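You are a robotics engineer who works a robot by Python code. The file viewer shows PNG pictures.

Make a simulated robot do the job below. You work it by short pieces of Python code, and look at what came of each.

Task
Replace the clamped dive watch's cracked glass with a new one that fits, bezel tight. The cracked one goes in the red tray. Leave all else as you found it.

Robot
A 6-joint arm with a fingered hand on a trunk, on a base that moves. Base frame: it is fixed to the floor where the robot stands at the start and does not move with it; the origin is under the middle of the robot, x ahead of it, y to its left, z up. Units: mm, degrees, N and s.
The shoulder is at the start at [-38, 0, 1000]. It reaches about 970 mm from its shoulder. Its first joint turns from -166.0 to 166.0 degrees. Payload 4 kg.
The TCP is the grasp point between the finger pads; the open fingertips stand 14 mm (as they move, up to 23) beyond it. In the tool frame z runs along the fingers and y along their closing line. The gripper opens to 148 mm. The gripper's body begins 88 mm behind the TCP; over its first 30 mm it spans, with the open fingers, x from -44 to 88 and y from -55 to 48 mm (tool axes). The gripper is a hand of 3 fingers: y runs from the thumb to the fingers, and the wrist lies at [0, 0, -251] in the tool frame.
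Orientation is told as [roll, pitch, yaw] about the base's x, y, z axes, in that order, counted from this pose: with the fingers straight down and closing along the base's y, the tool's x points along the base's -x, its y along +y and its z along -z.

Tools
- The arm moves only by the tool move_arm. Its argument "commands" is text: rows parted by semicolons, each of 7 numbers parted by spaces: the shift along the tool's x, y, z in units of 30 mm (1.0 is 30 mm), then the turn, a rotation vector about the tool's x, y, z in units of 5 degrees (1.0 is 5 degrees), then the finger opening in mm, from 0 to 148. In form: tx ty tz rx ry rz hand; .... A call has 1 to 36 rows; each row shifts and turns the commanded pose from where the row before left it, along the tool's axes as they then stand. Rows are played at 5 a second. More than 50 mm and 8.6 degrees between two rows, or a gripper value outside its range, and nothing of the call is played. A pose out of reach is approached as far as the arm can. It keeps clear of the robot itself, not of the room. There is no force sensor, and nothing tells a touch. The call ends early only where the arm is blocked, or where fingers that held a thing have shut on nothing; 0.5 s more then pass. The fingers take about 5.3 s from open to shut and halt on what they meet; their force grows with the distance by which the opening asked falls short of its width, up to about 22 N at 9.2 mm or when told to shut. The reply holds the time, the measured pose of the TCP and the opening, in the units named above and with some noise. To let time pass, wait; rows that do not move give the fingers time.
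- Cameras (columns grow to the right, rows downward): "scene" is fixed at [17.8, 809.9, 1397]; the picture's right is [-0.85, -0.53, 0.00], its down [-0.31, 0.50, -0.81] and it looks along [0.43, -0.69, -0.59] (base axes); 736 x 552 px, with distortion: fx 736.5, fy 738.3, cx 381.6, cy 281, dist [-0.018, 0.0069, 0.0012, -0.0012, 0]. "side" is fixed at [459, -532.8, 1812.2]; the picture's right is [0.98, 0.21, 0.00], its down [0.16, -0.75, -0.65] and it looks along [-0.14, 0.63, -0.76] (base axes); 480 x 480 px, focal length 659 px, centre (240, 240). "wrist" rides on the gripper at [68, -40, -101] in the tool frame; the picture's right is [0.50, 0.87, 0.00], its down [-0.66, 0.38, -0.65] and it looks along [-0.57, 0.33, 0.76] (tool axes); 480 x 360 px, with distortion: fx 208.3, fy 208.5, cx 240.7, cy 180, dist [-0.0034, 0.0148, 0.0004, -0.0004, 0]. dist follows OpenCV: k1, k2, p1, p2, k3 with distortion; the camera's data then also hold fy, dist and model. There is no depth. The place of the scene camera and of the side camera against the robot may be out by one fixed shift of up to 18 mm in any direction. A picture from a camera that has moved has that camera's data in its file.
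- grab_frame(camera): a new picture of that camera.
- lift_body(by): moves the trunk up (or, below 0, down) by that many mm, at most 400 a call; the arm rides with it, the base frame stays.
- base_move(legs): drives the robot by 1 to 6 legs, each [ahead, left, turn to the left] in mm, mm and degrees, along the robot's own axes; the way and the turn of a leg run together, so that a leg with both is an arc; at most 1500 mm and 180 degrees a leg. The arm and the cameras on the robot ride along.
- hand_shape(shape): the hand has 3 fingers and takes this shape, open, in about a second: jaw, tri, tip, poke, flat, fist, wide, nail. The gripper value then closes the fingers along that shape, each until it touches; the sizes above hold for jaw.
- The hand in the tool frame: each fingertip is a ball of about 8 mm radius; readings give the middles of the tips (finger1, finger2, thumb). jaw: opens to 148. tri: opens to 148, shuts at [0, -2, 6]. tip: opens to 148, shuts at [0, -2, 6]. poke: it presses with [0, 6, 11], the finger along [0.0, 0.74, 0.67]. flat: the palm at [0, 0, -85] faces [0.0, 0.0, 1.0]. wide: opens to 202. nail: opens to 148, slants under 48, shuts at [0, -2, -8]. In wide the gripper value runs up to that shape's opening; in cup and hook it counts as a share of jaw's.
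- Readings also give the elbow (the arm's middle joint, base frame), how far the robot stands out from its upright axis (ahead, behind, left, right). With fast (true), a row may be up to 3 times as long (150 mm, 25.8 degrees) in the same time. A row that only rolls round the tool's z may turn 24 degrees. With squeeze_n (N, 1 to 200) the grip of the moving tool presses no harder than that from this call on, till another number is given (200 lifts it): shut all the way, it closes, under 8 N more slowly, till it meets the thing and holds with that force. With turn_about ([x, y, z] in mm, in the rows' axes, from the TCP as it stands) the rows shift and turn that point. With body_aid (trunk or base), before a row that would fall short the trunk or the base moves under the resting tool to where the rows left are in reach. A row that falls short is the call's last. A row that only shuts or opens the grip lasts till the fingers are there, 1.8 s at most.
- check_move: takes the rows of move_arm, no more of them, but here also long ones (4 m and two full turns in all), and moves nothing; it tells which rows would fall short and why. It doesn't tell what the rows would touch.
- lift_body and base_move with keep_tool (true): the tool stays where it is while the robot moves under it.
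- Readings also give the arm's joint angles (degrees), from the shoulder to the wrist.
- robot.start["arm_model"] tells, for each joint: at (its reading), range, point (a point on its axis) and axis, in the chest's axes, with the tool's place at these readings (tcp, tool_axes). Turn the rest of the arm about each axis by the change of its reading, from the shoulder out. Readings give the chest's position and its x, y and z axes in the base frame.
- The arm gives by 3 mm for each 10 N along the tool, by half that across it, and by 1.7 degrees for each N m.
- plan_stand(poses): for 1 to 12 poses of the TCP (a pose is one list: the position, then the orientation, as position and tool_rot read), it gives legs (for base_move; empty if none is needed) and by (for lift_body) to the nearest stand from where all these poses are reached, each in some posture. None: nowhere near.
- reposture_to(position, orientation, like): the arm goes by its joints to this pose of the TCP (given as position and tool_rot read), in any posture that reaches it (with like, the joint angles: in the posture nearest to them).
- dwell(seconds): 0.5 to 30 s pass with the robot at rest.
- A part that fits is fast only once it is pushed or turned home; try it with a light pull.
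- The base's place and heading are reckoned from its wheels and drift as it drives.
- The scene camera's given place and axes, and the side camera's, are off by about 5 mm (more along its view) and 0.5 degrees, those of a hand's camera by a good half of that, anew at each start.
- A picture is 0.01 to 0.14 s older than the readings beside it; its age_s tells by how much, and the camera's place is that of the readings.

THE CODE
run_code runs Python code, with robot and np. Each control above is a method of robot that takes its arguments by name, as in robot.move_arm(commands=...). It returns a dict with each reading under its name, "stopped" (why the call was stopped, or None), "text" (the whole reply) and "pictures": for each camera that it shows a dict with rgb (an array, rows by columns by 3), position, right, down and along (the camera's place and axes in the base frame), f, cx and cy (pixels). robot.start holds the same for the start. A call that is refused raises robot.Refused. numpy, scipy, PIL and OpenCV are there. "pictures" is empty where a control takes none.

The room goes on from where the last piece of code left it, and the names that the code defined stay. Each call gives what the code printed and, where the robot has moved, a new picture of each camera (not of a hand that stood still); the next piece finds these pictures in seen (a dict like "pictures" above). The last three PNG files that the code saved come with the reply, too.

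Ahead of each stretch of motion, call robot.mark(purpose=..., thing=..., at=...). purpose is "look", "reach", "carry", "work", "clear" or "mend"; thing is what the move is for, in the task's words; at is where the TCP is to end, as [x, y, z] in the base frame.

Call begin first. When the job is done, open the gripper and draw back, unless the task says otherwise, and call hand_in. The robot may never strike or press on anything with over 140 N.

Request:
begin()

```text
The code runs in /workdir/runs/start0.
clock: 0.0
position: [299.3, 298.7, 1019.1]
tool_rot: [-0.1, 0.0, 0.0]
grip_width: 147.8
shape: jaw
fingertips: [[70.6, 40.6, 6.0], [-70.7, 41.2, 5.8], [-0.6, -82.4, 6.4]]
joint angles: [-47.1, 3.7, 0.0, 99.3, -8.8, 69.6, -40.3]
elbow: [73.1, 41.7, 1357.0]
trunk travel left (down, up): [-149.0, 168.0]
robot x, y, heading: [0.9, 1.7, -0.1]
stands out: [382.0, 316.0, 357.0, 260.0]
chest position: [-67.3, -1.0, 1006.9]
chest axes: [[0.9806, 0.0, -0.1963], [0.0, 1.0, 0.0], [0.1963, 0.0, 0.9806]]
at 0 s; pictures: scene, wrist, side
```

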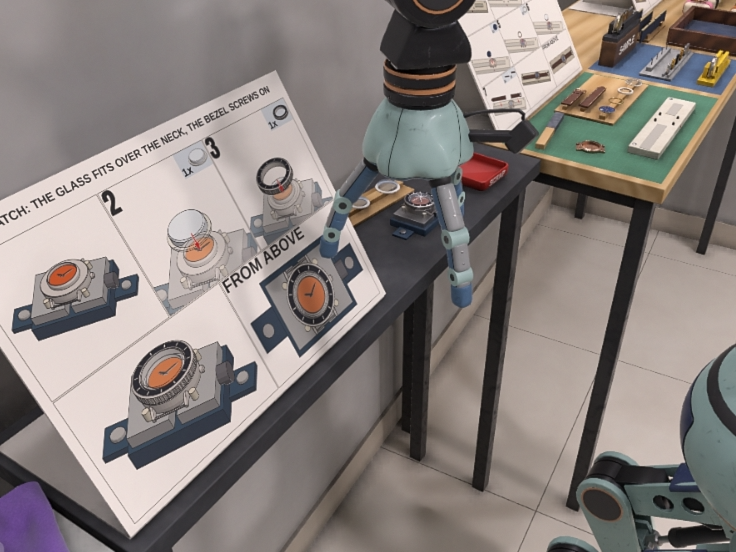

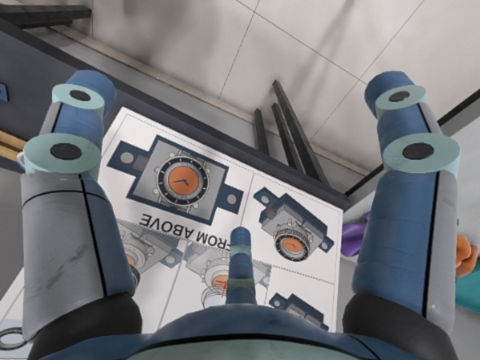

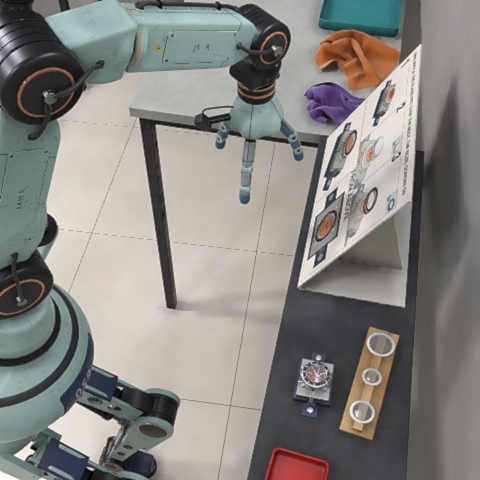

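```python
from PIL import Image
import cv2
S=robot.start
print(S.keys()); print(S['text']); print(S['arm_model'])
P=S['pictures']
for k,v in P.items(): print(k,{a:b for a,b in v.items() if a!='rgb'})
def crop(p,box,s,name):
    im=Image.fromarray(np.asarray(p['rgb']).astype(np.uint8)).crop(box)
    im=im.resize((im.width*s,im.height*s),Image.BICUBIC); im.save(name)
crop(P['side'],(250,310,420,480),6,'a.png')
crop(P['scene'],(330,130,530,260),6,'b.png')
crop(P['scene'],(0,60,400,552),3,'c.png')
```

```text
dict_keys(['stopped', 'text', 'clock', 'position', 'tool_rot', 'grip_width', 'shape', 'fingertips', 'joint angles', 'elbow', 'trunk travel left (down, up)', 'robot x, y, heading', 'stands out', 'chest position', 'chest axes', 'pictures', 'arm_model'])
clock: 0.0
position: [299.3, 298.7, 1019.1]
tool_rot: [-0.1, 0.0, 0.0]
grip_width: 147.8
shape: jaw
fingertips: [[70.6, 40.6, 6.0], [-70.7, 41.2, 5.8], [-0.6, -82.4, 6.4]]
joint angles: [-47.1, 3.7, 0.0, 99.3, -8.8, 69.6, -40.3]
elbow: [73.1, 41.7, 1357.0]
trunk travel left (down, up): [-149.0, 168.0]
robot x, y, heading: [0.9, 1.7, -0.1]
stands out: [382.0, 316.0, 357.0, 260.0]
chest position: [-67.3, -1.0, 1006.9]
chest axes: [[0.9806, 0.0, -0.1963], [0.0, 1.0, 0.0], [0.1963, 0.0, 0.9806]]
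{'at': [-47.12, 3.65, 0.0, 99.25, -8.84, 69.56, -40.33], 'range': [[-164.0, 164.0], [-84.0, 118.0], [0.0, 0.0], [2.0, 147.0], [-164.0, 164.0], [-115.0, 115.0], [-172.0, 172.0]], 'point': [[30.0, 0.0, -167.5], [30.0, 0.0, 0.0], [34.9, 5.2, 112.1], [72.0, 45.3, 371.2], [151.2, 130.5, 383.6], [307.0, 298.4, 331.1], [320.8, 298.4, 262.5]], 'axis': [[0.0, 0.0, -1.0], [-0.7328, 0.6804, 0.0], [0.0, 0.0, 0.0], [-0.7328, 0.6804, 0.0], [0.6632, 0.7143, -0.2233], [-0.7475, 0.6472, -0.1498], [0.1965, 0.0, -0.9805]], 'slides': [False, False, False, False, False, False, False], 'tcp': [356.3, 298.4, 85.3], 'tool_axes': [[-0.9805, 0.0, -0.1965], [0.0, 1.0, 0.0], [0.1965, 0.0, -0.9805]]}
scene {'position': array([  17.8,  809.9, 1397. ]), 'right': array([-0.8462, -0.5329,  0.    ]), 'down': array([-0.3124,  0.4961, -0.8101]), 'along': array([ 0.4317, -0.6855, -0.5862]), 'f': 736.5, 'cx': 381.6, 'cy': 281.0, 'fy': 738.3, 'dist': array([-0.018 ,  0.0069,  0.0012, -0.0012,  0.    ]), 'model': 'radial', 'age_s': 0.091}
wrist {'position': array([ 229. ,  258.8, 1120.7]), 'right': array([-5.001e-01,  8.659e-01, -2.000e-04]), 'down': array([0.6554, 0.3788, 0.6535]), 'along': array([ 0.566 ,  0.3266, -0.757 ]), 'f': 208.3, 'cx': 240.7, 'cy': 180.0, 'fy': 208.5, 'dist': array([-0.0034,  0.0148,  0.0004, -0.0004,  0.    ]), 'model': 'radial', 'age_s': 0.045}
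side {'position': array([ 459. , -532.8, 1812.2]), 'right': array([0.9772, 0.2121, 0.    ]), 'down': array([ 0.162 , -0.7463, -0.6456]), 'along': array([-0.1369,  0.6309, -0.7637]), 'f': 659.4, 'cx': 240.0, 'cy': 240.0, 'age_s': 0.052}
at 0 s; pictures: a.png, b.png, c.png
```

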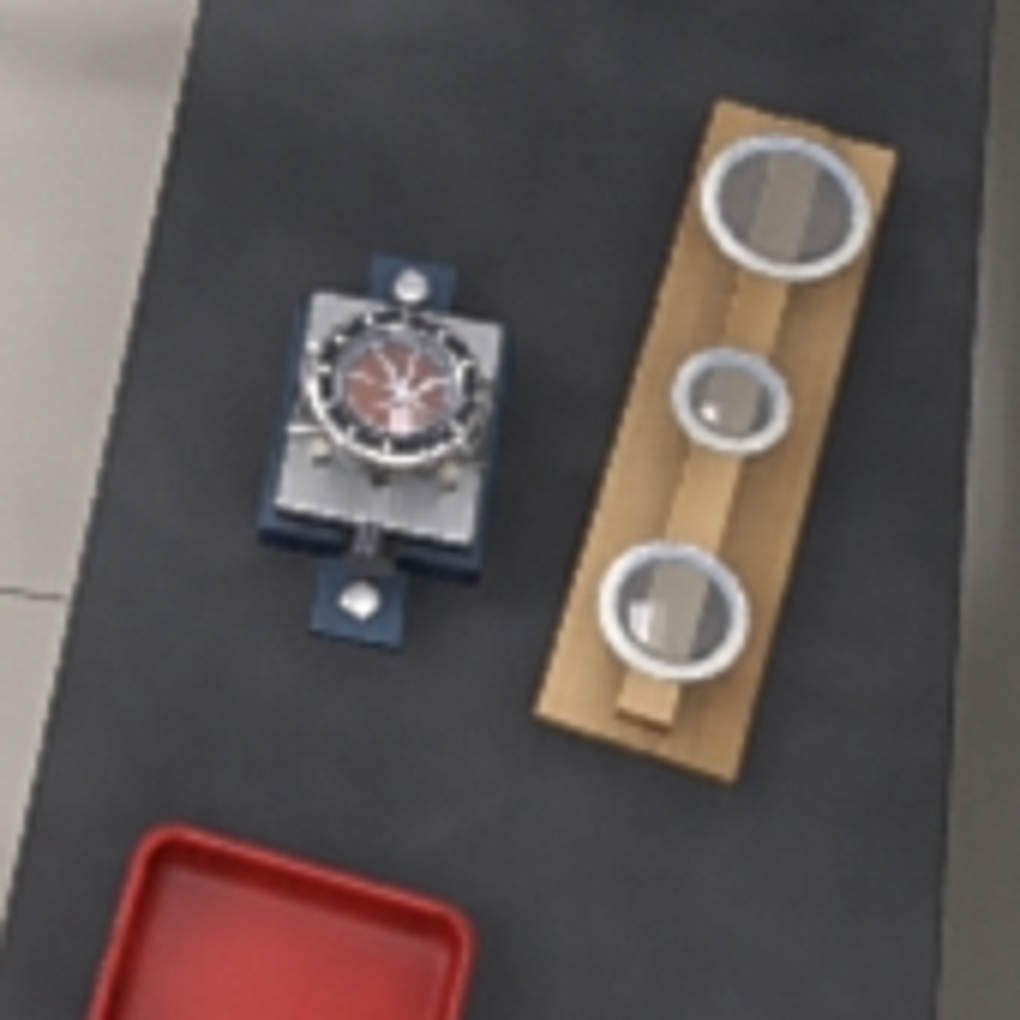

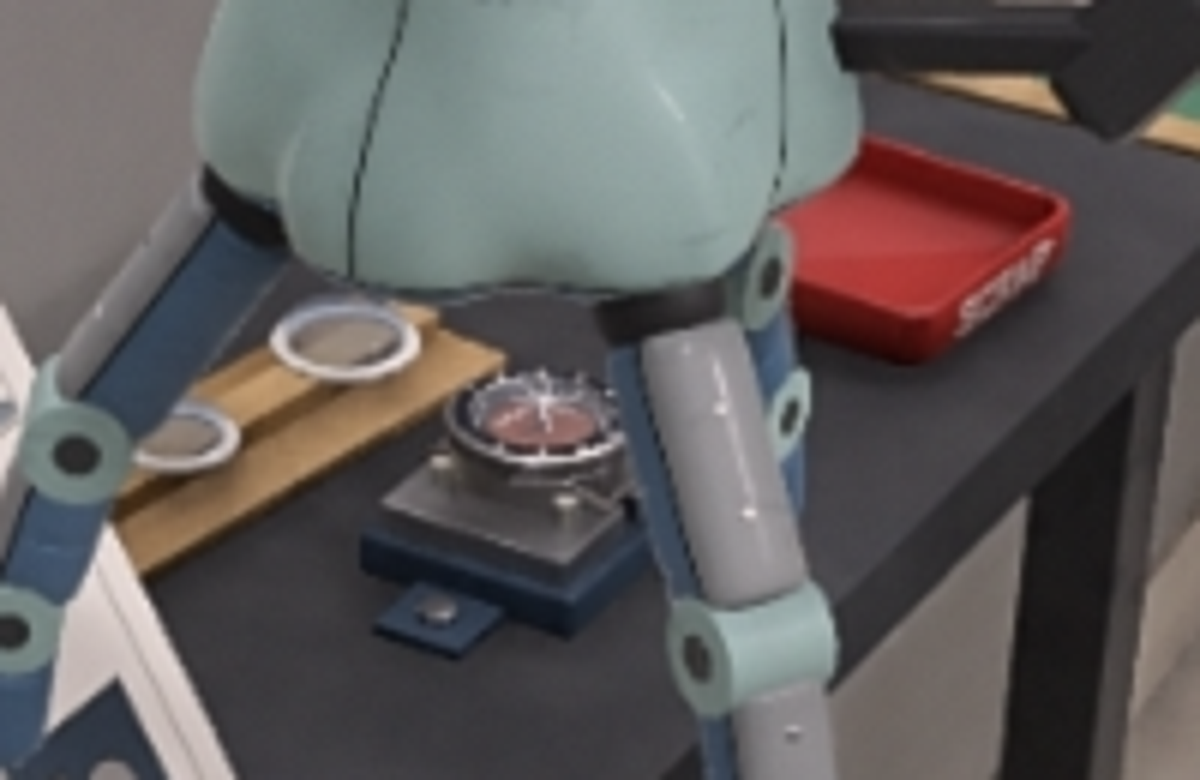

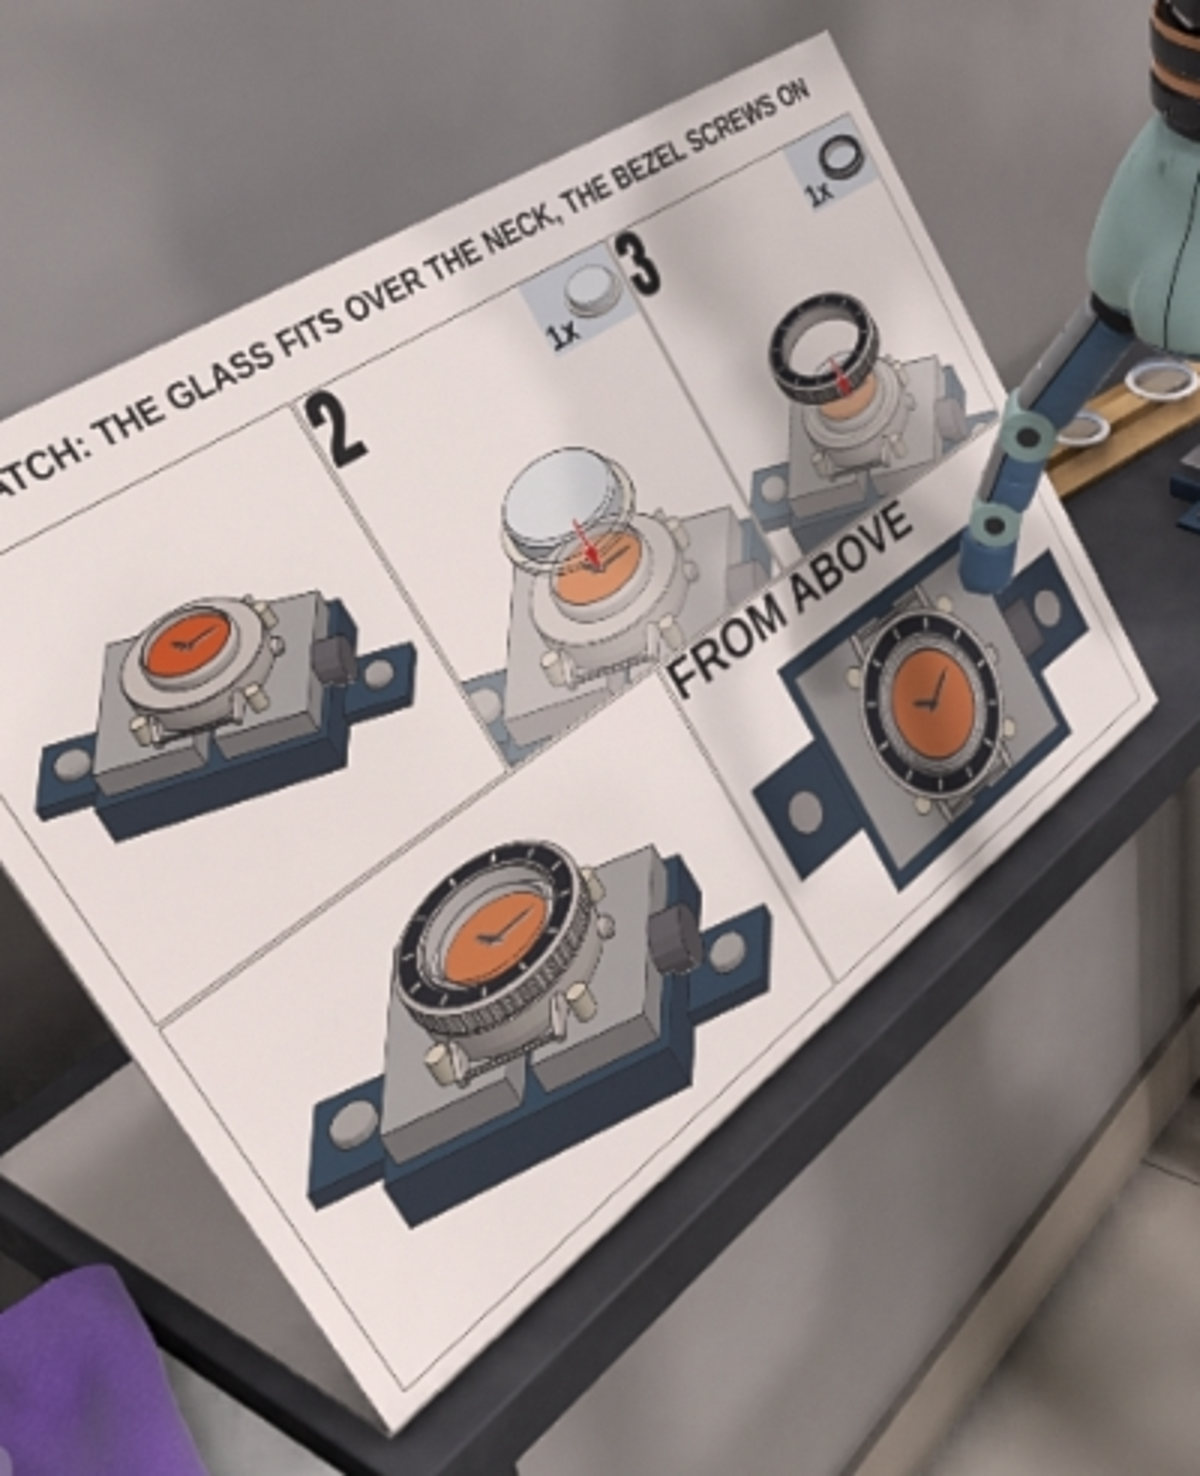

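```python
from scipy.spatial.transform import Rotation as Rot
from scipy.optimize import least_squares
def Kd(p):
    K=np.array([[p['f'],0,p['cx']],[0,p.get('fy',p['f']),p['cy']],[0,0,1.]])
    return K,np.array(p.get('dist',np.zeros(5)),float)
def Rc(p):
    R=np.array([p['right'],p['down'],p['along']],float)
    u,s,vt=np.linalg.svd(R); return u@vt
def ray(p,uv):
    K,d=Kd(p); n=cv2.undistortPoints(np.array([[uv]],float),K,d)[0,0]
    r=Rc(p).T@np.array([n[0],n[1],1]); return np.array(p['position'],float),r/np.linalg.norm(r)
def proj(p,X):
    K,d=Kd(p); X=np.atleast_2d(X).astype(float)
    Y=(X-p['position'])@Rc(p).T
    return cv2.projectPoints(Y,np.zeros(3),np.zeros(3),K,d)[0][:,0]
def atz(p,uv,z):
    o,r=ray(p,uv); return o+r*(z-o[2])/r[2]
def tri(obs):
    A=np.zeros((3,3));b=np.zeros(3);L=[]
    for p,uv in obs:
        o,r=ray(p,uv);M=np.eye(3)-np.outer(r,r);A+=M;b+=M@o;L.append((M,o))
    X=np.linalg.solve(A,b); return X,[np.linalg.norm(M@(X-o)) for M,o in L]
def avg(cam,n=8):
    ps=[robot.grab_frame(camera=cam)['pictures'][cam] for i in range(n)]
    p=dict(ps[0]); p['rgb']=np.mean([q['rgb'] for q in ps],0)
    for k in('position','right','down','along'): p[k]=np.mean([q[k] for q in ps],0)
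    return p
np.set_printoptions(precision=2,suppress=True)
r=robot.grab_frame(camera='side'); print(r['text'])
sd0=avg('side'); sc0=avg('scene'); wr0=avg('wrist',4)
A=lambda x,y:(250+x/6-.5,310+y/6-.5)
B=lambda x,y:(330+x/6-.5,130+y/6-.5)
for n,a,b in [('crack',(400,385),(545,403)),('bolt',(410,285),(437,608)),('gl3',(674,612),(346,340)),('gl2',(731,400),(180,437)),('board',(535,712),(505,352)),('traycorner',(165,825),(925,325)),('earcorner',(374,254),(458,655)),('earcorner2',(457,266),(375,625))]:
    print(n,*tri([(sd0,A(*a)),(sc0,B(*b))]))
crop(sd0,(280,320,410,450),8,'a.png')
crop(sc0,(340,160,460,250),10,'b.png')
print(r['clock'])
```

```text
taken
crack [466.88  -5.16 874.65] [np.float64(1.4722410513535453), np.float64(1.4722410513535844)]
bolt [466.14  44.4  843.18] [np.float64(0.8628884514406299), np.float64(0.862888451440705)]
gl3 [546.15 -42.64 851.44] [np.float64(1.4320917458064233), np.float64(1.432091745806465)]
gl2 [554.9   21.86 851.8 ] [np.float64(1.9016331359872496), np.float64(1.9016331359872294)]
board [515.37 -73.03 842.53] [np.float64(0.4750683136180793), np.float64(0.4750683136179682)]
traycorner [ 425.18 -127.98  851.89] [np.float64(2.9903168005521956), np.float64(2.9903168005521654)]
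earcorner [454.69  54.29 839.38] [np.float64(1.0905514311477877), np.float64(1.0905514311478142)]
earcorner2 [477.67  54.65 840.26] [np.float64(1.4690607767374362), np.float64(1.4690607767374948)]
Traceback (most recent call last):
  File "code2", line 37, in <module>
    print(r['clock'])
          ~^^^^^^^^^
KeyError: 'clock'
at 0 s; pictures: a.png, b.png
```

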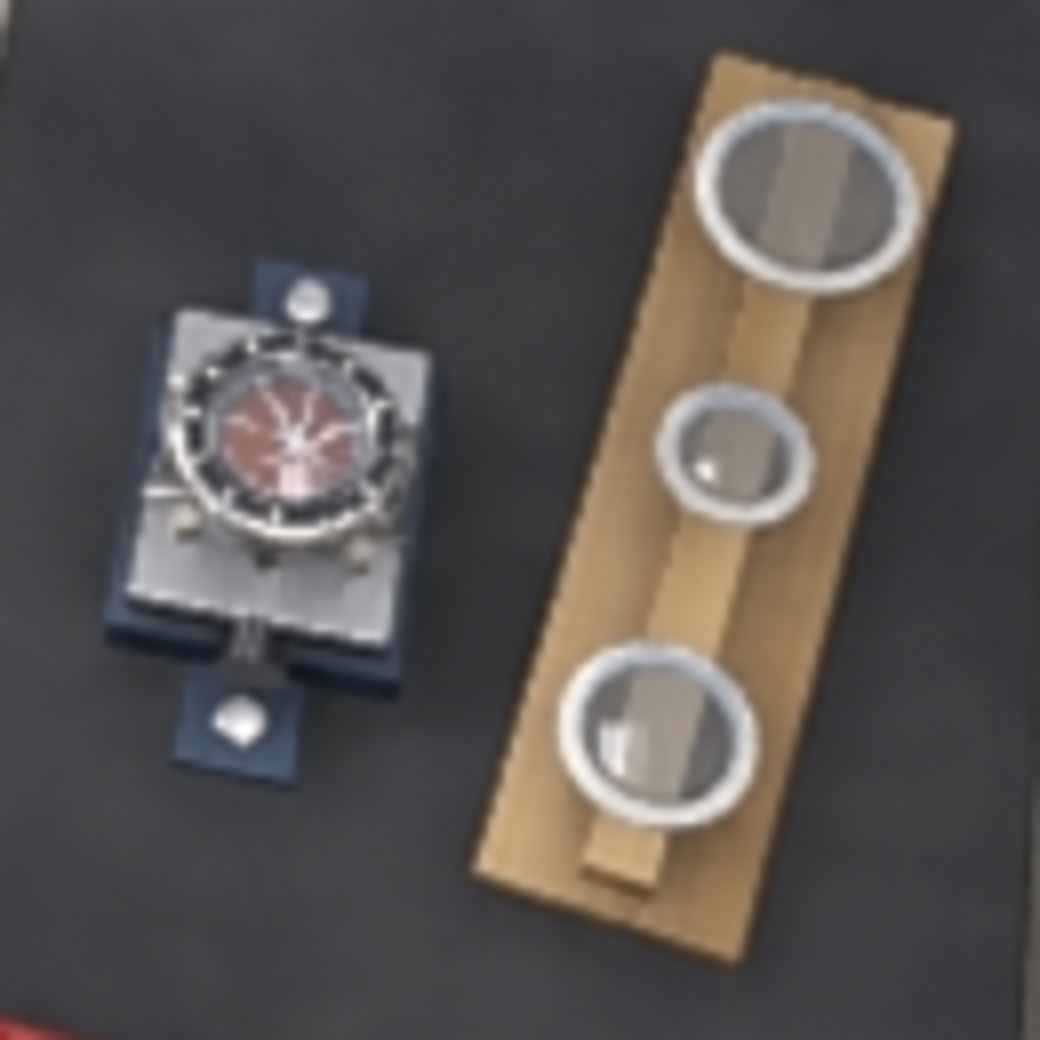

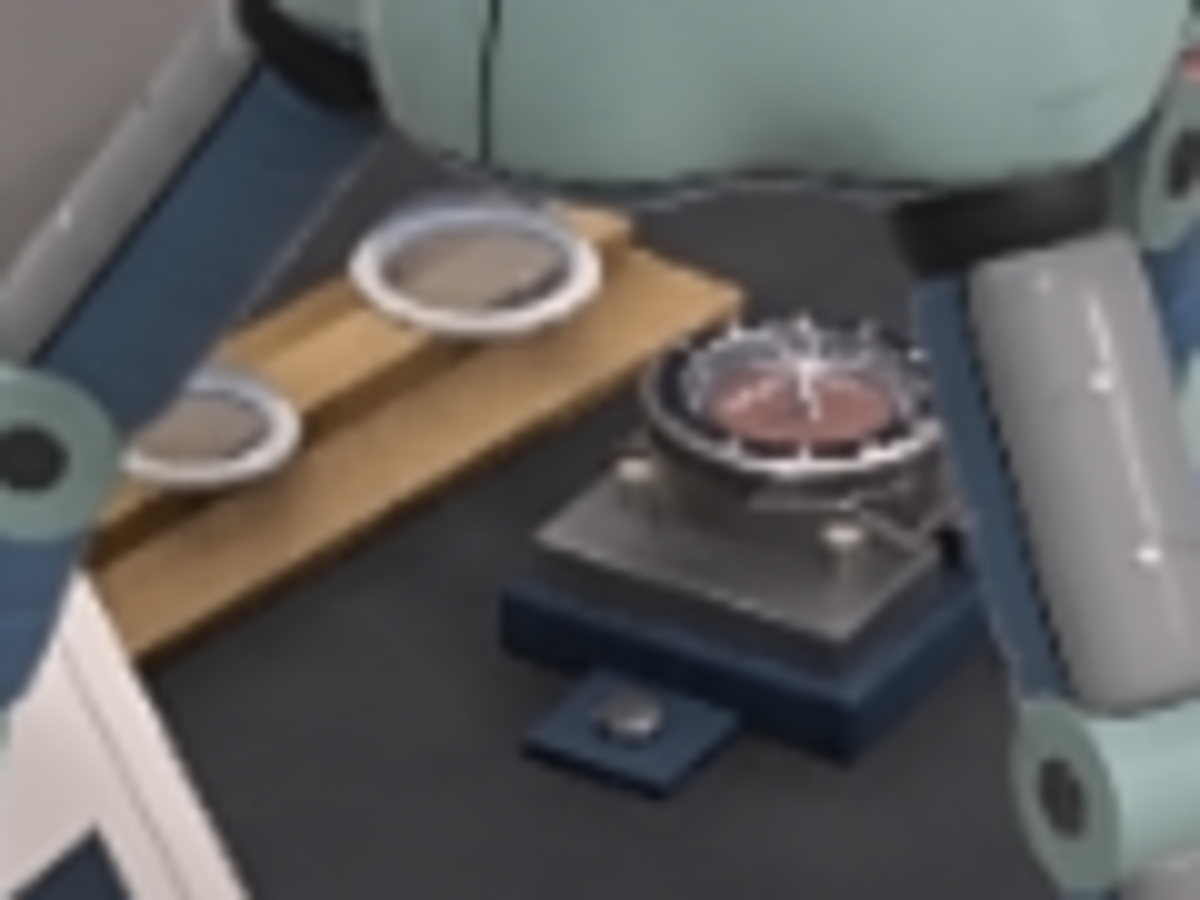

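```python
R0=np.diag([-1.,1,-1])
def Rtool(rpy): return Rot.from_euler('xyz',rpy,degrees=True).as_matrix()@R0
def tipsW(r): return np.array(r['position'])+np.array(r['fingertips'])@Rtool(r['tool_rot']).T
def view(p,box,s,name,pts=(),curves=()):
    im=np.array(Image.fromarray(np.clip(p['rgb'],0,255).astype(np.uint8)).crop(box).resize(((box[2]-box[0])*s,(box[3]-box[1])*s),Image.BICUBIC))
    T=lambda X:(proj(p,X)-box[:2]+.5)*s-.5
    for X in pts:
        u=T(X)[0]; cv2.drawMarker(im,tuple(int(round(a)) for a in u),(0,255,0),cv2.MARKER_CROSS,12,1)
    for c in curves:
        cv2.polylines(im,[np.round(T(c)*16).astype(np.int32)],False,(0,255,0),1,cv2.LINE_AA,4)
    Image.fromarray(im).save(name)
def ball(p,X,r=8):
    d=X-p['position'];d/=np.linalg.norm(d);a=np.cross(d,[0,0,1]);a/=np.linalg.norm(a);b=np.cross(d,a)
    t=np.linspace(0,2*np.pi,50)[:,None];return X+r*(np.cos(t)*a+np.sin(t)*b)
tw=tipsW(S)
view(sd0,(190,90,320,220),8,'a.png',tw,[ball(sd0,t) for t in tw])
view(sc0,(300,120,550,320),5,'b.png',tw,[ball(sc0,t) for t in tw])
view(wr0,(0,0,480,360),3,'c.png',tw,[ball(wr0,t) for t in tw])
for n,uv in [('poster front',(299,288)),('poster back',(405,306)),('shelf back',(413,350)),('shelf back2',(407,470)),('front',(270,370)),('front2',(252,465))]: print(n,atz(sd0,uv,837))
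print('poster top',tri([(sd0,(411,202)),(sc0,(276,70))]))
print('poster bot',tri([(sd0,(299,288)),(sc0,(385,293))]),tri([(sd0,(299,288)),(wr0,(123,107))]))
```

```text
poster front [413.66 183.62 837.  ]
poster back [604.79 184.53 837.  ]
shelf back [622.95  96.22 837.  ]
shelf back2 [ 623.77 -114.36  837.  ]
front [392.76   7.27 837.  ]
front2 [ 395.71 -156.08  837.  ]
poster top (array([ 561.42,  178.55, 1100.37]), [np.float64(3.115093233044198), np.float64(3.115093233044146)])
poster bot (array([412.03, 179.54, 841.08]), [np.float64(2.0452444238600385), np.float64(2.0452444238599563)]) (array([409.97, 177.2 , 840.52]), [np.float64(5.006681336753486), np.float64(5.006681336753457)])
at 0 s; pictures: a.png, b.png, c.png
```

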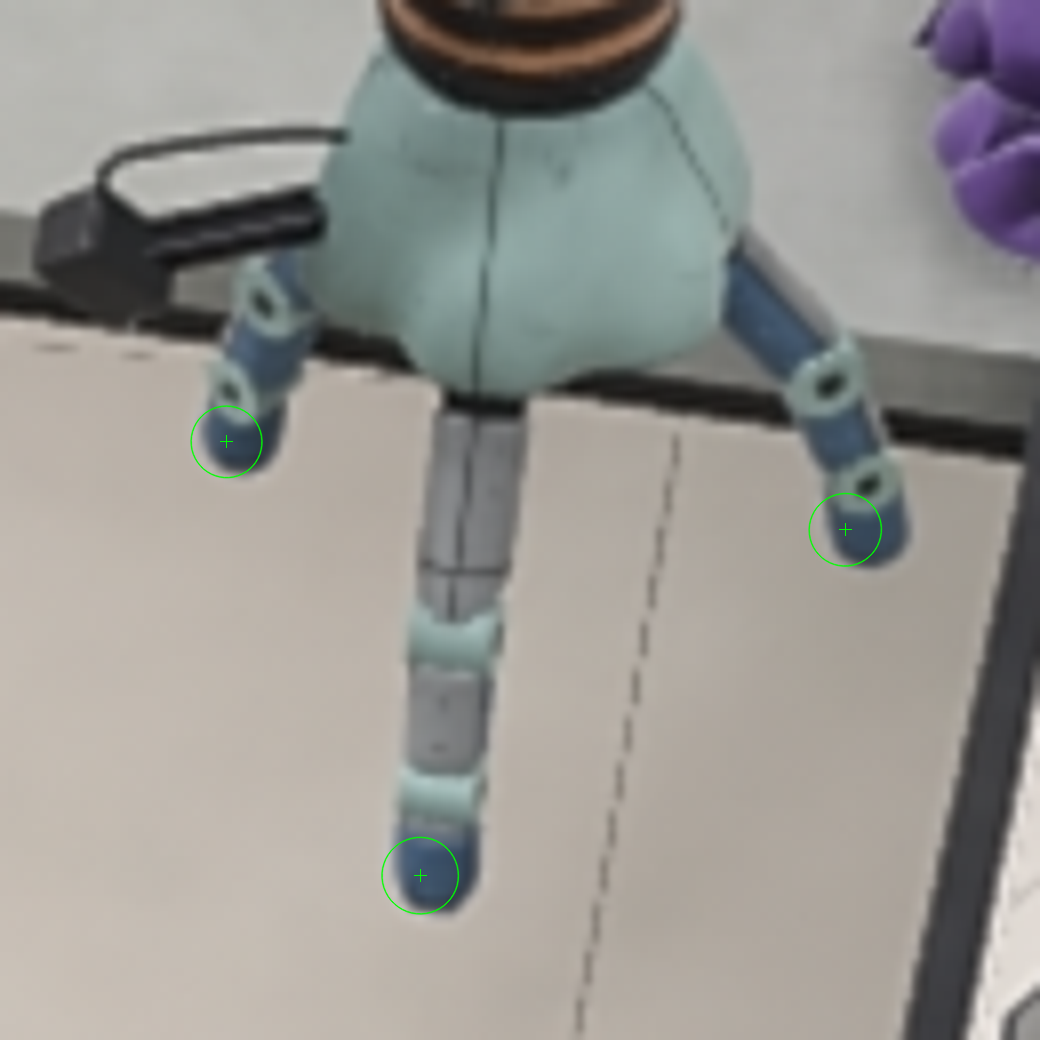

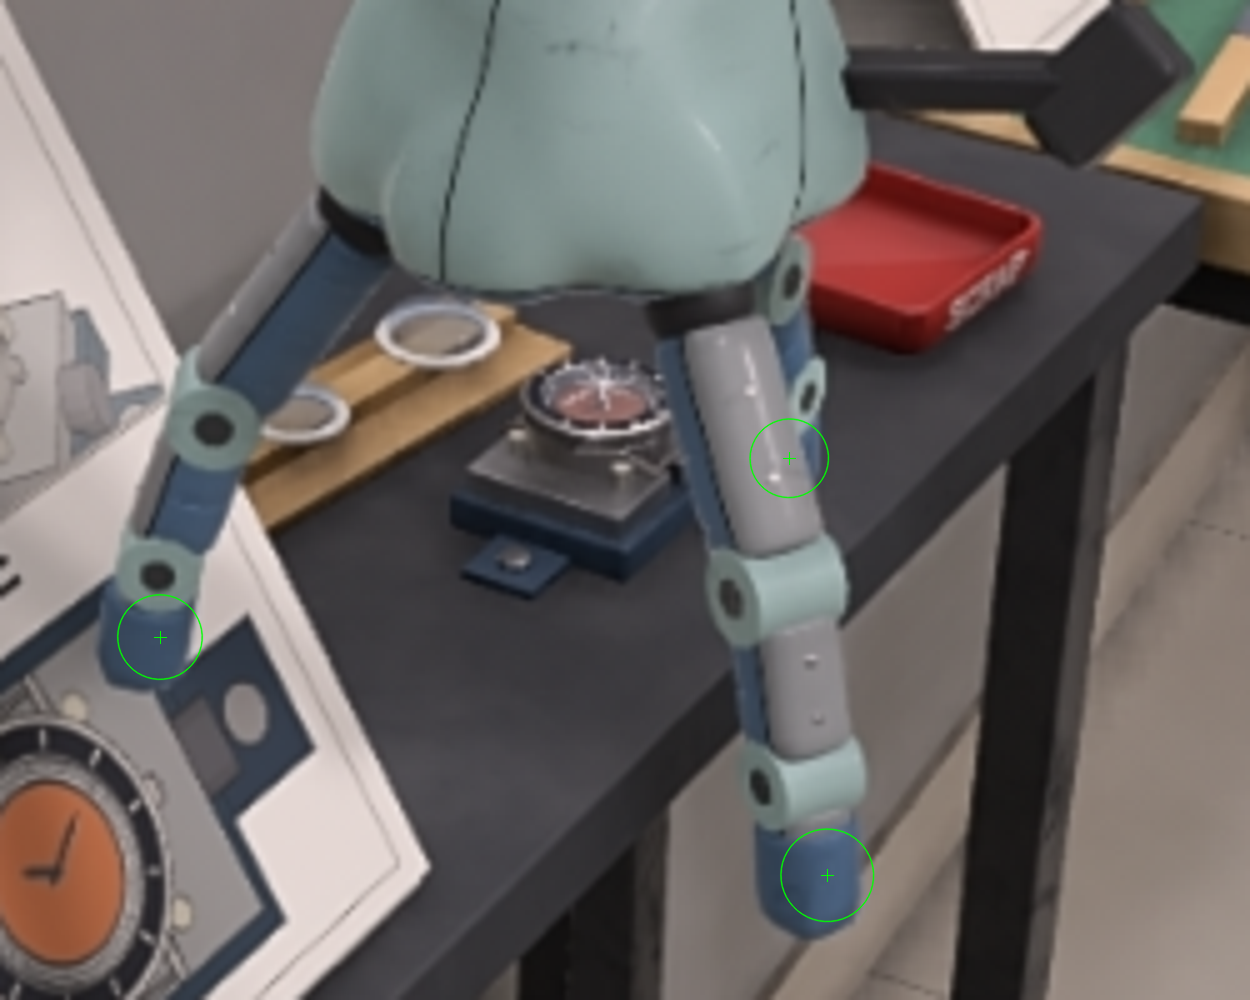

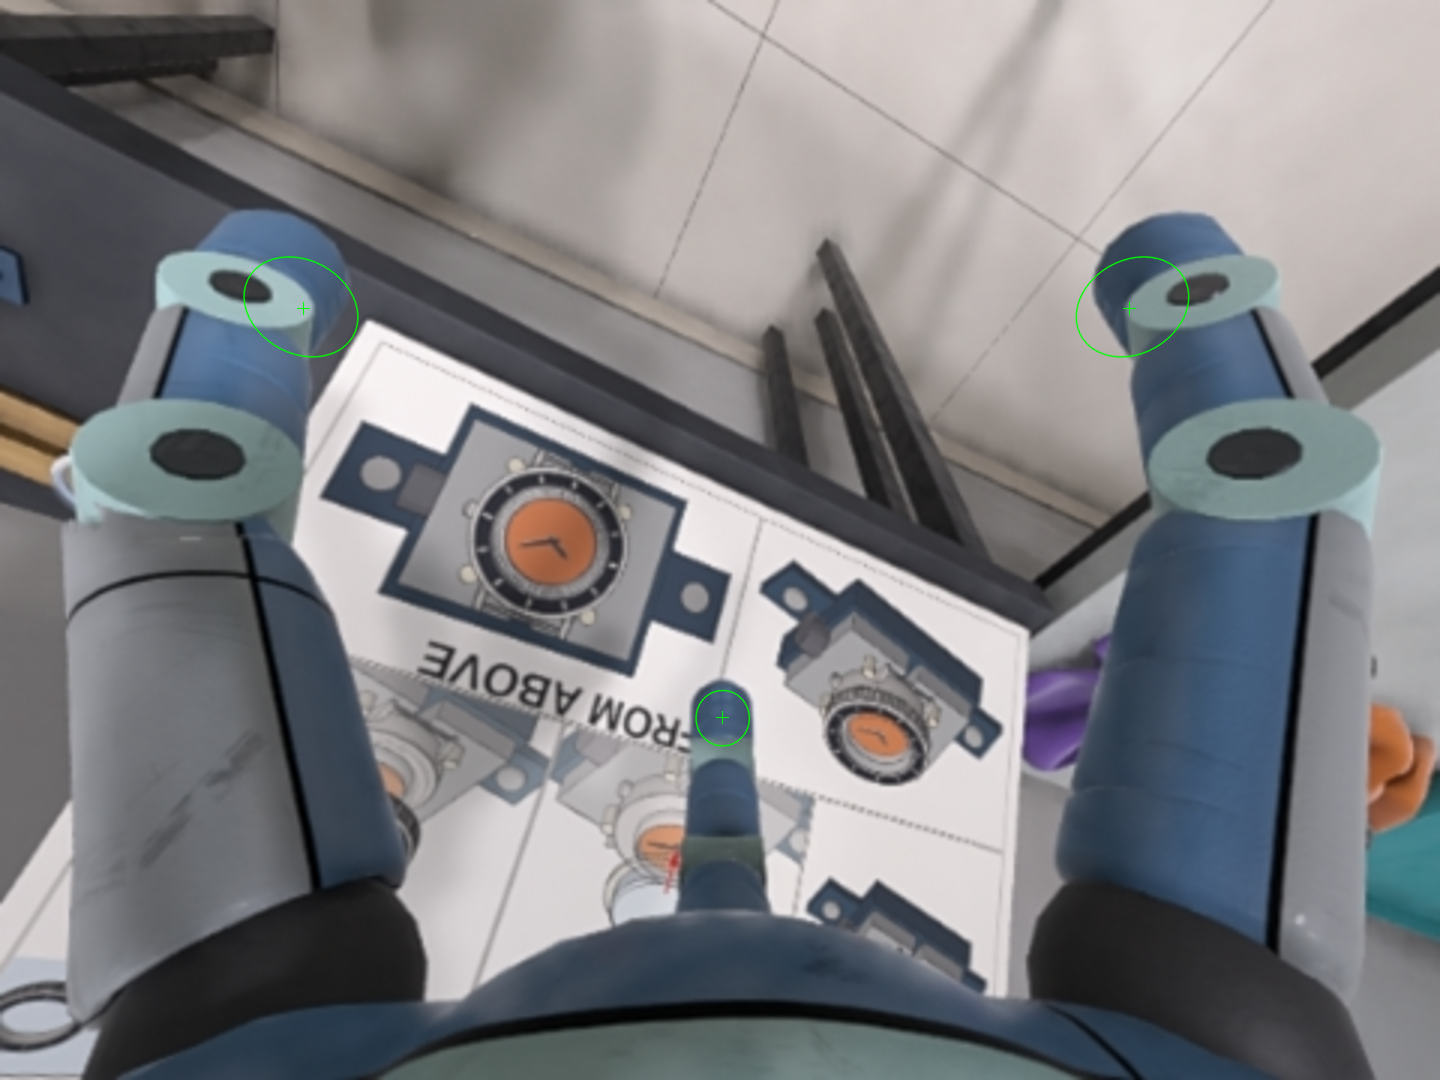

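```python
C=dict(p=np.array(S['position'],float),R=Rtool([0,0,0]),yaw=0.,g=148.)
def mkrows(poses,c=None):
    c=c or C
    p,R=c['p'].copy(),c['R'].copy(); rows=[]
    for q,yaw,g in poses:
        Rn=Rtool([0,0,yaw]); t=R.T@(np.array(q)-p)/30; w=Rot.from_matrix(R.T@Rn).as_rotvec(degrees=True)/5
        rows.append(' '.join('%.4f'%a for a in (*t,*w))+' %.1f'%g); p,R=np.array(q,float),Rn
    return '; '.join(rows)
def line(q,yaw=None,g=None,step=30,dy=8.4,n=None,frm=None):
    p0,y0,g0=frm or (C['p'],C['yaw'],C['g']); p0=np.array(p0,float)
    q=np.array(q,float); yaw=y0 if yaw is None else yaw; g=g0 if g is None else g
    n=n or max(1,int(np.ceil(max(np.linalg.norm(q-p0)/step,abs(yaw-y0)/dy))))
    return [(p0+(q-p0)*i/n,y0+(yaw-y0)*i/n,g) for i in range(1,n+1)]
LOG=[]
def show(r):
    for k in('stopped','clock','position','tool_rot','grip_width','fingertips','joint angles'): print(k,r.get(k),end=' | ')
    print('cmd',C['p'],C['yaw'],C['g'])
    if r.get('stopped'): print(r['text'])
def play(poses,**kw):
    r=robot.move_arm(commands=mkrows(poses),**kw)
    q,y,g=poses[-1]; C.update(p=np.array(q,float),yaw=y,g=g,R=Rtool([0,0,y])); LOG.append((dict(C),r)); show(r); return r
s1=line([405,75,975],-120,100); s2=line([455,5,935],-215,72,frm=s1[-1]); s3=line([464,-5,885],-255,72,frm=s2[-1])
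print(robot.check_move(commands=mkrows(s1+s2+s3))['text'])
print(robot.check_move(commands=mkrows([s1[-1],s2[-1],s3[-1]]+[([464,-5,885],y,72) for y in (-170,-90,0,60,70,75,80,85)]))['text'])
for i in range(3):
    p=robot.grab_frame(camera='wrist')['pictures']['wrist'];print(p['position'],p['along']*100)
```

```text
every row is in reach
fingertips at the last pose, as now bent (base frame): [[442.0, -85.0, 881.0], [406.0, 53.0, 881.0], [543.0, 16.0, 881.0]]
every row is in reach
fingertips at the last pose, as now bent (base frame): [[417.0, -72.0, 880.0], [429.0, 69.0, 880.0], [545.0, -12.0, 880.0]]
[ 229.   258.8 1120.7] [ 56.6   32.66 -75.7 ]
[ 229.   258.8 1120.7] [ 56.6   32.66 -75.7 ]
[ 229.   258.8 1120.7] [ 56.6   32.66 -75.7 ]
at 0 s; pictures: scene, wrist, side
```

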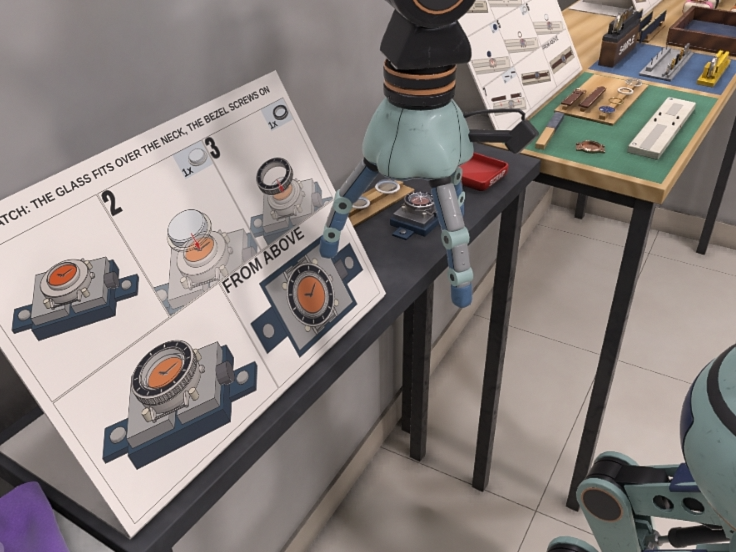

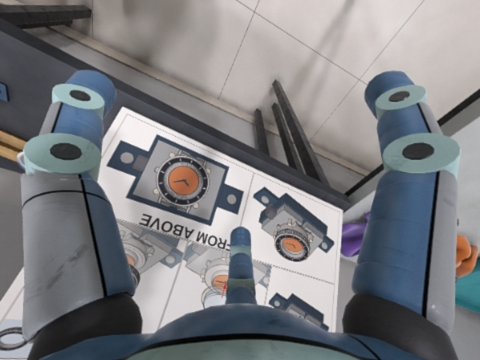

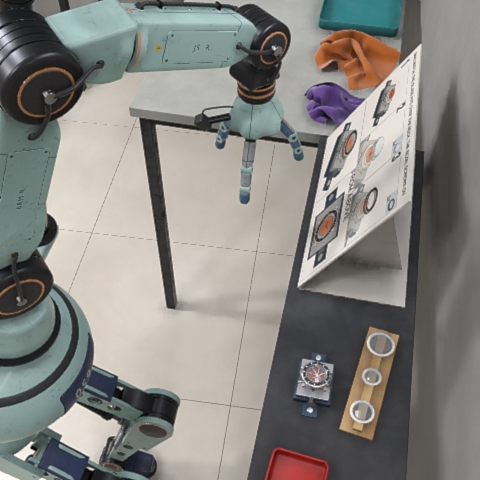

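```python
robot.mark(purpose='reach',thing='bezel of the dive watch',at=[464,-5,885])
s1=line([425,40,965],-110,80)
r1=play(s1)
W=[avg('wrist',4)]; SD=[avg('side',4)]; SC=[avg('scene',4)]; RR=[r1]
view(W[-1],(0,0,480,360),3,'a.png',[np.array([466.9,-5.2,874.6]),np.array([466.1,44.4,843.2])],[ball(W[-1],t) for t in tipsW(r1)])
print(W[-1]['position'],Rtool(r1['tool_rot']).T@(W[-1]['position']-r1['position']))
```

```text
stopped None | clock 3.2 | position [424.9, 39.8, 964.9] | tool_rot [-0.1, 0.2, -110.1] | grip_width 79.4 | fingertips [[41.1, 24.5, 5.7], [-40.9, 23.6, 5.5], [0.0, -47.2, 6.4]] | joint angles [-5.3, 5.3, 0.0, 102.2, -0.9, 61.3, 25.8] | cmd [425.  40. 965.] -110.0 80
[ 410.   116.6 1066.1] [  67.35  -40.56 -100.89]
at 3 s; pictures: scene, wrist, side, a.png
```

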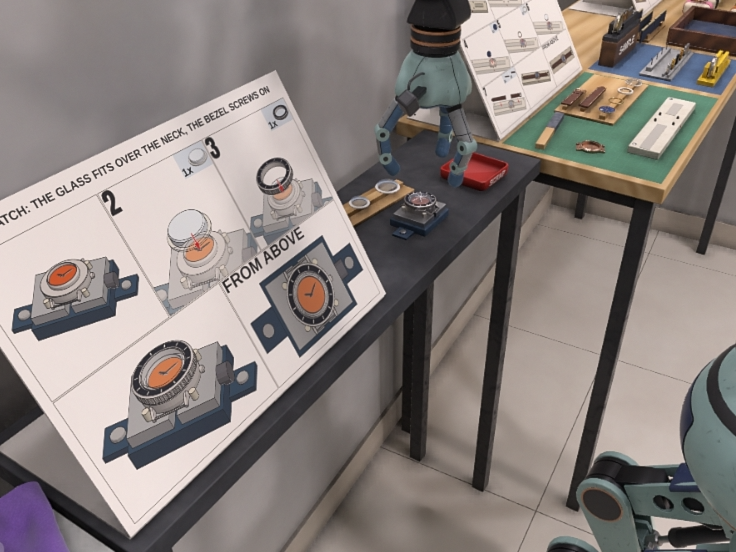

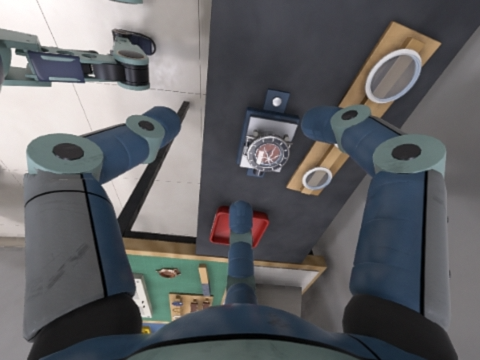

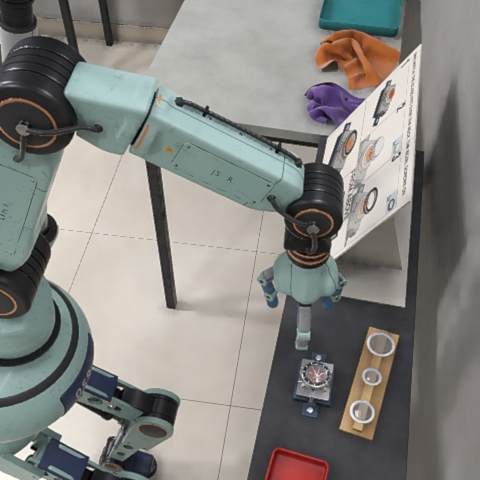

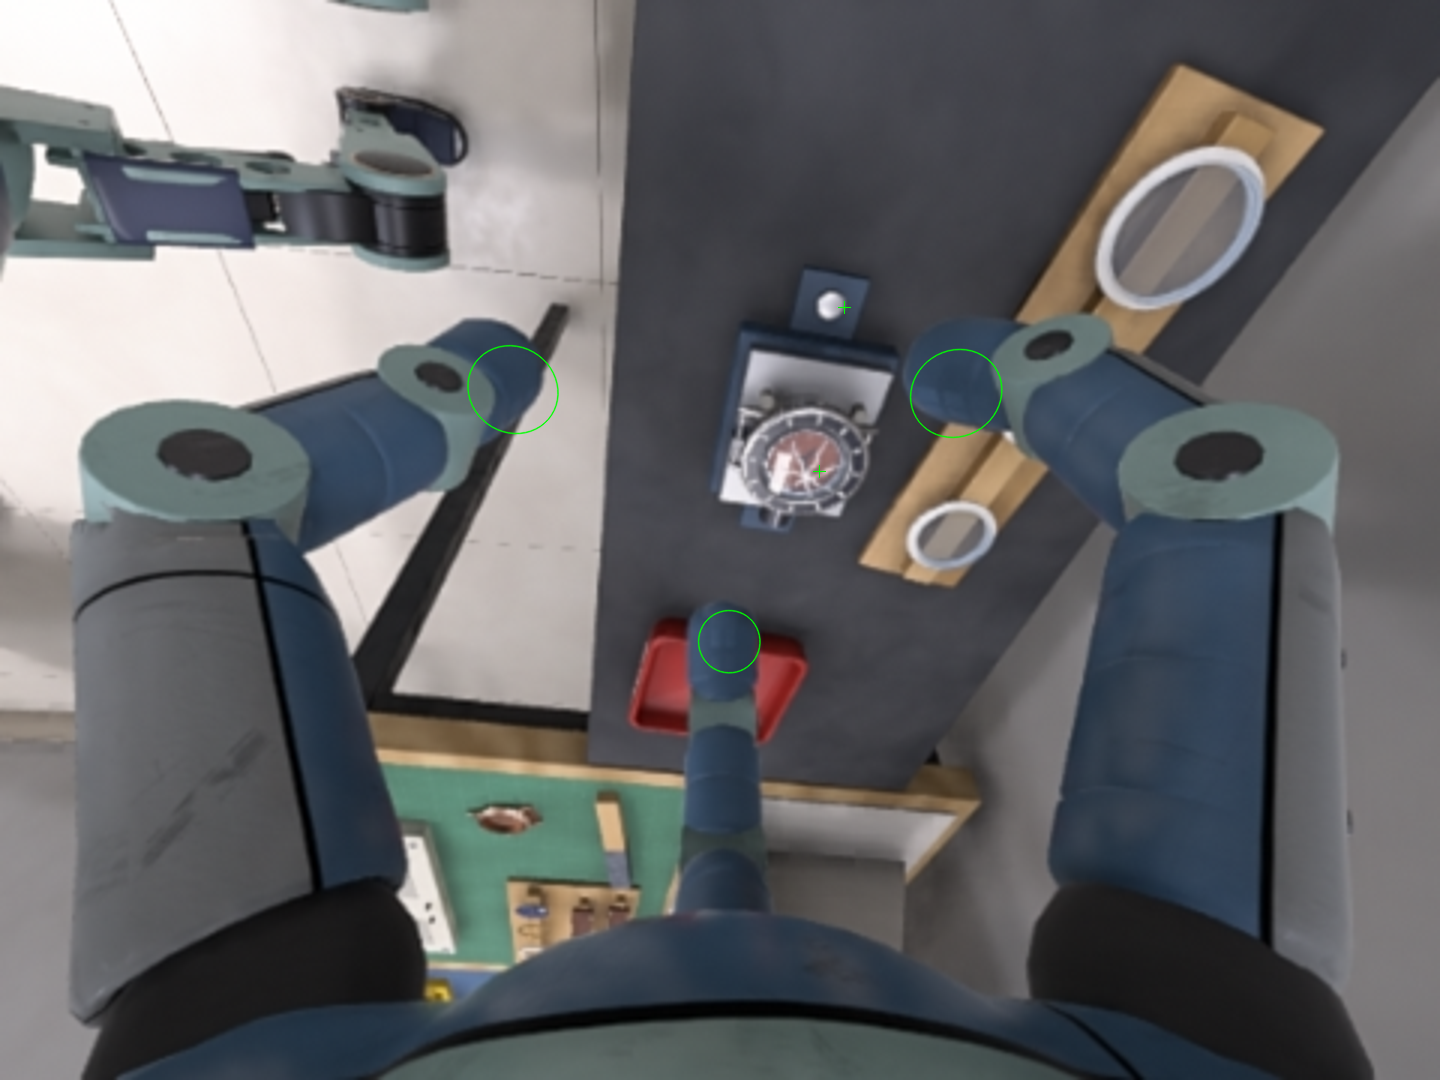

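```python
CC=[dict(C)]
def snap(r,n=4):
    W.append(avg('wrist',n)); SD.append(avg('side',n)); SC.append(avg('scene',n)); RR.append(r); CC.append(dict(C)); print('snap',len(W)-1)
r=play(line([452,8,925],-185,74)); snap(r)
r=play(line([463,-5,900],-255,70)); snap(r)
view(W[1],(0,0,480,360),3,'a.png')
view(W[2],(0,0,480,360),3,'b.png')
view(SC[2],(340,130,500,250),8,'c.png')
```

```text
stopped None | clock 5.4 | position [451.0, 7.4, 925.0] | tool_rot [0.0, -0.2, 174.7] | grip_width 74.7 | fingertips [[38.7, 23.3, 6.4], [-38.9, 23.4, 6.3], [-0.4, -44.9, 5.9]] | joint angles [-0.9, 11.3, 0.0, 100.2, -0.2, 57.4, 96.3] | cmd [452.   8. 925.] -185.0 74
snap 1
stopped None | clock 7.6 | position [462.0, -6.1, 901.2] | tool_rot [0.2, -0.1, 104.7] | grip_width 69.9 | fingertips [[36.6, 22.1, 6.5], [-36.6, 22.1, 6.3], [-0.9, -42.8, 5.3]] | joint angles [0.7, 14.5, 0.0, 99.6, 0.2, 54.8, 164.5] | cmd [463.  -5. 900.] -255.0 70
snap 2
at 8 s; pictures: scene, wrist, side, a.png, b.png, c.png
```

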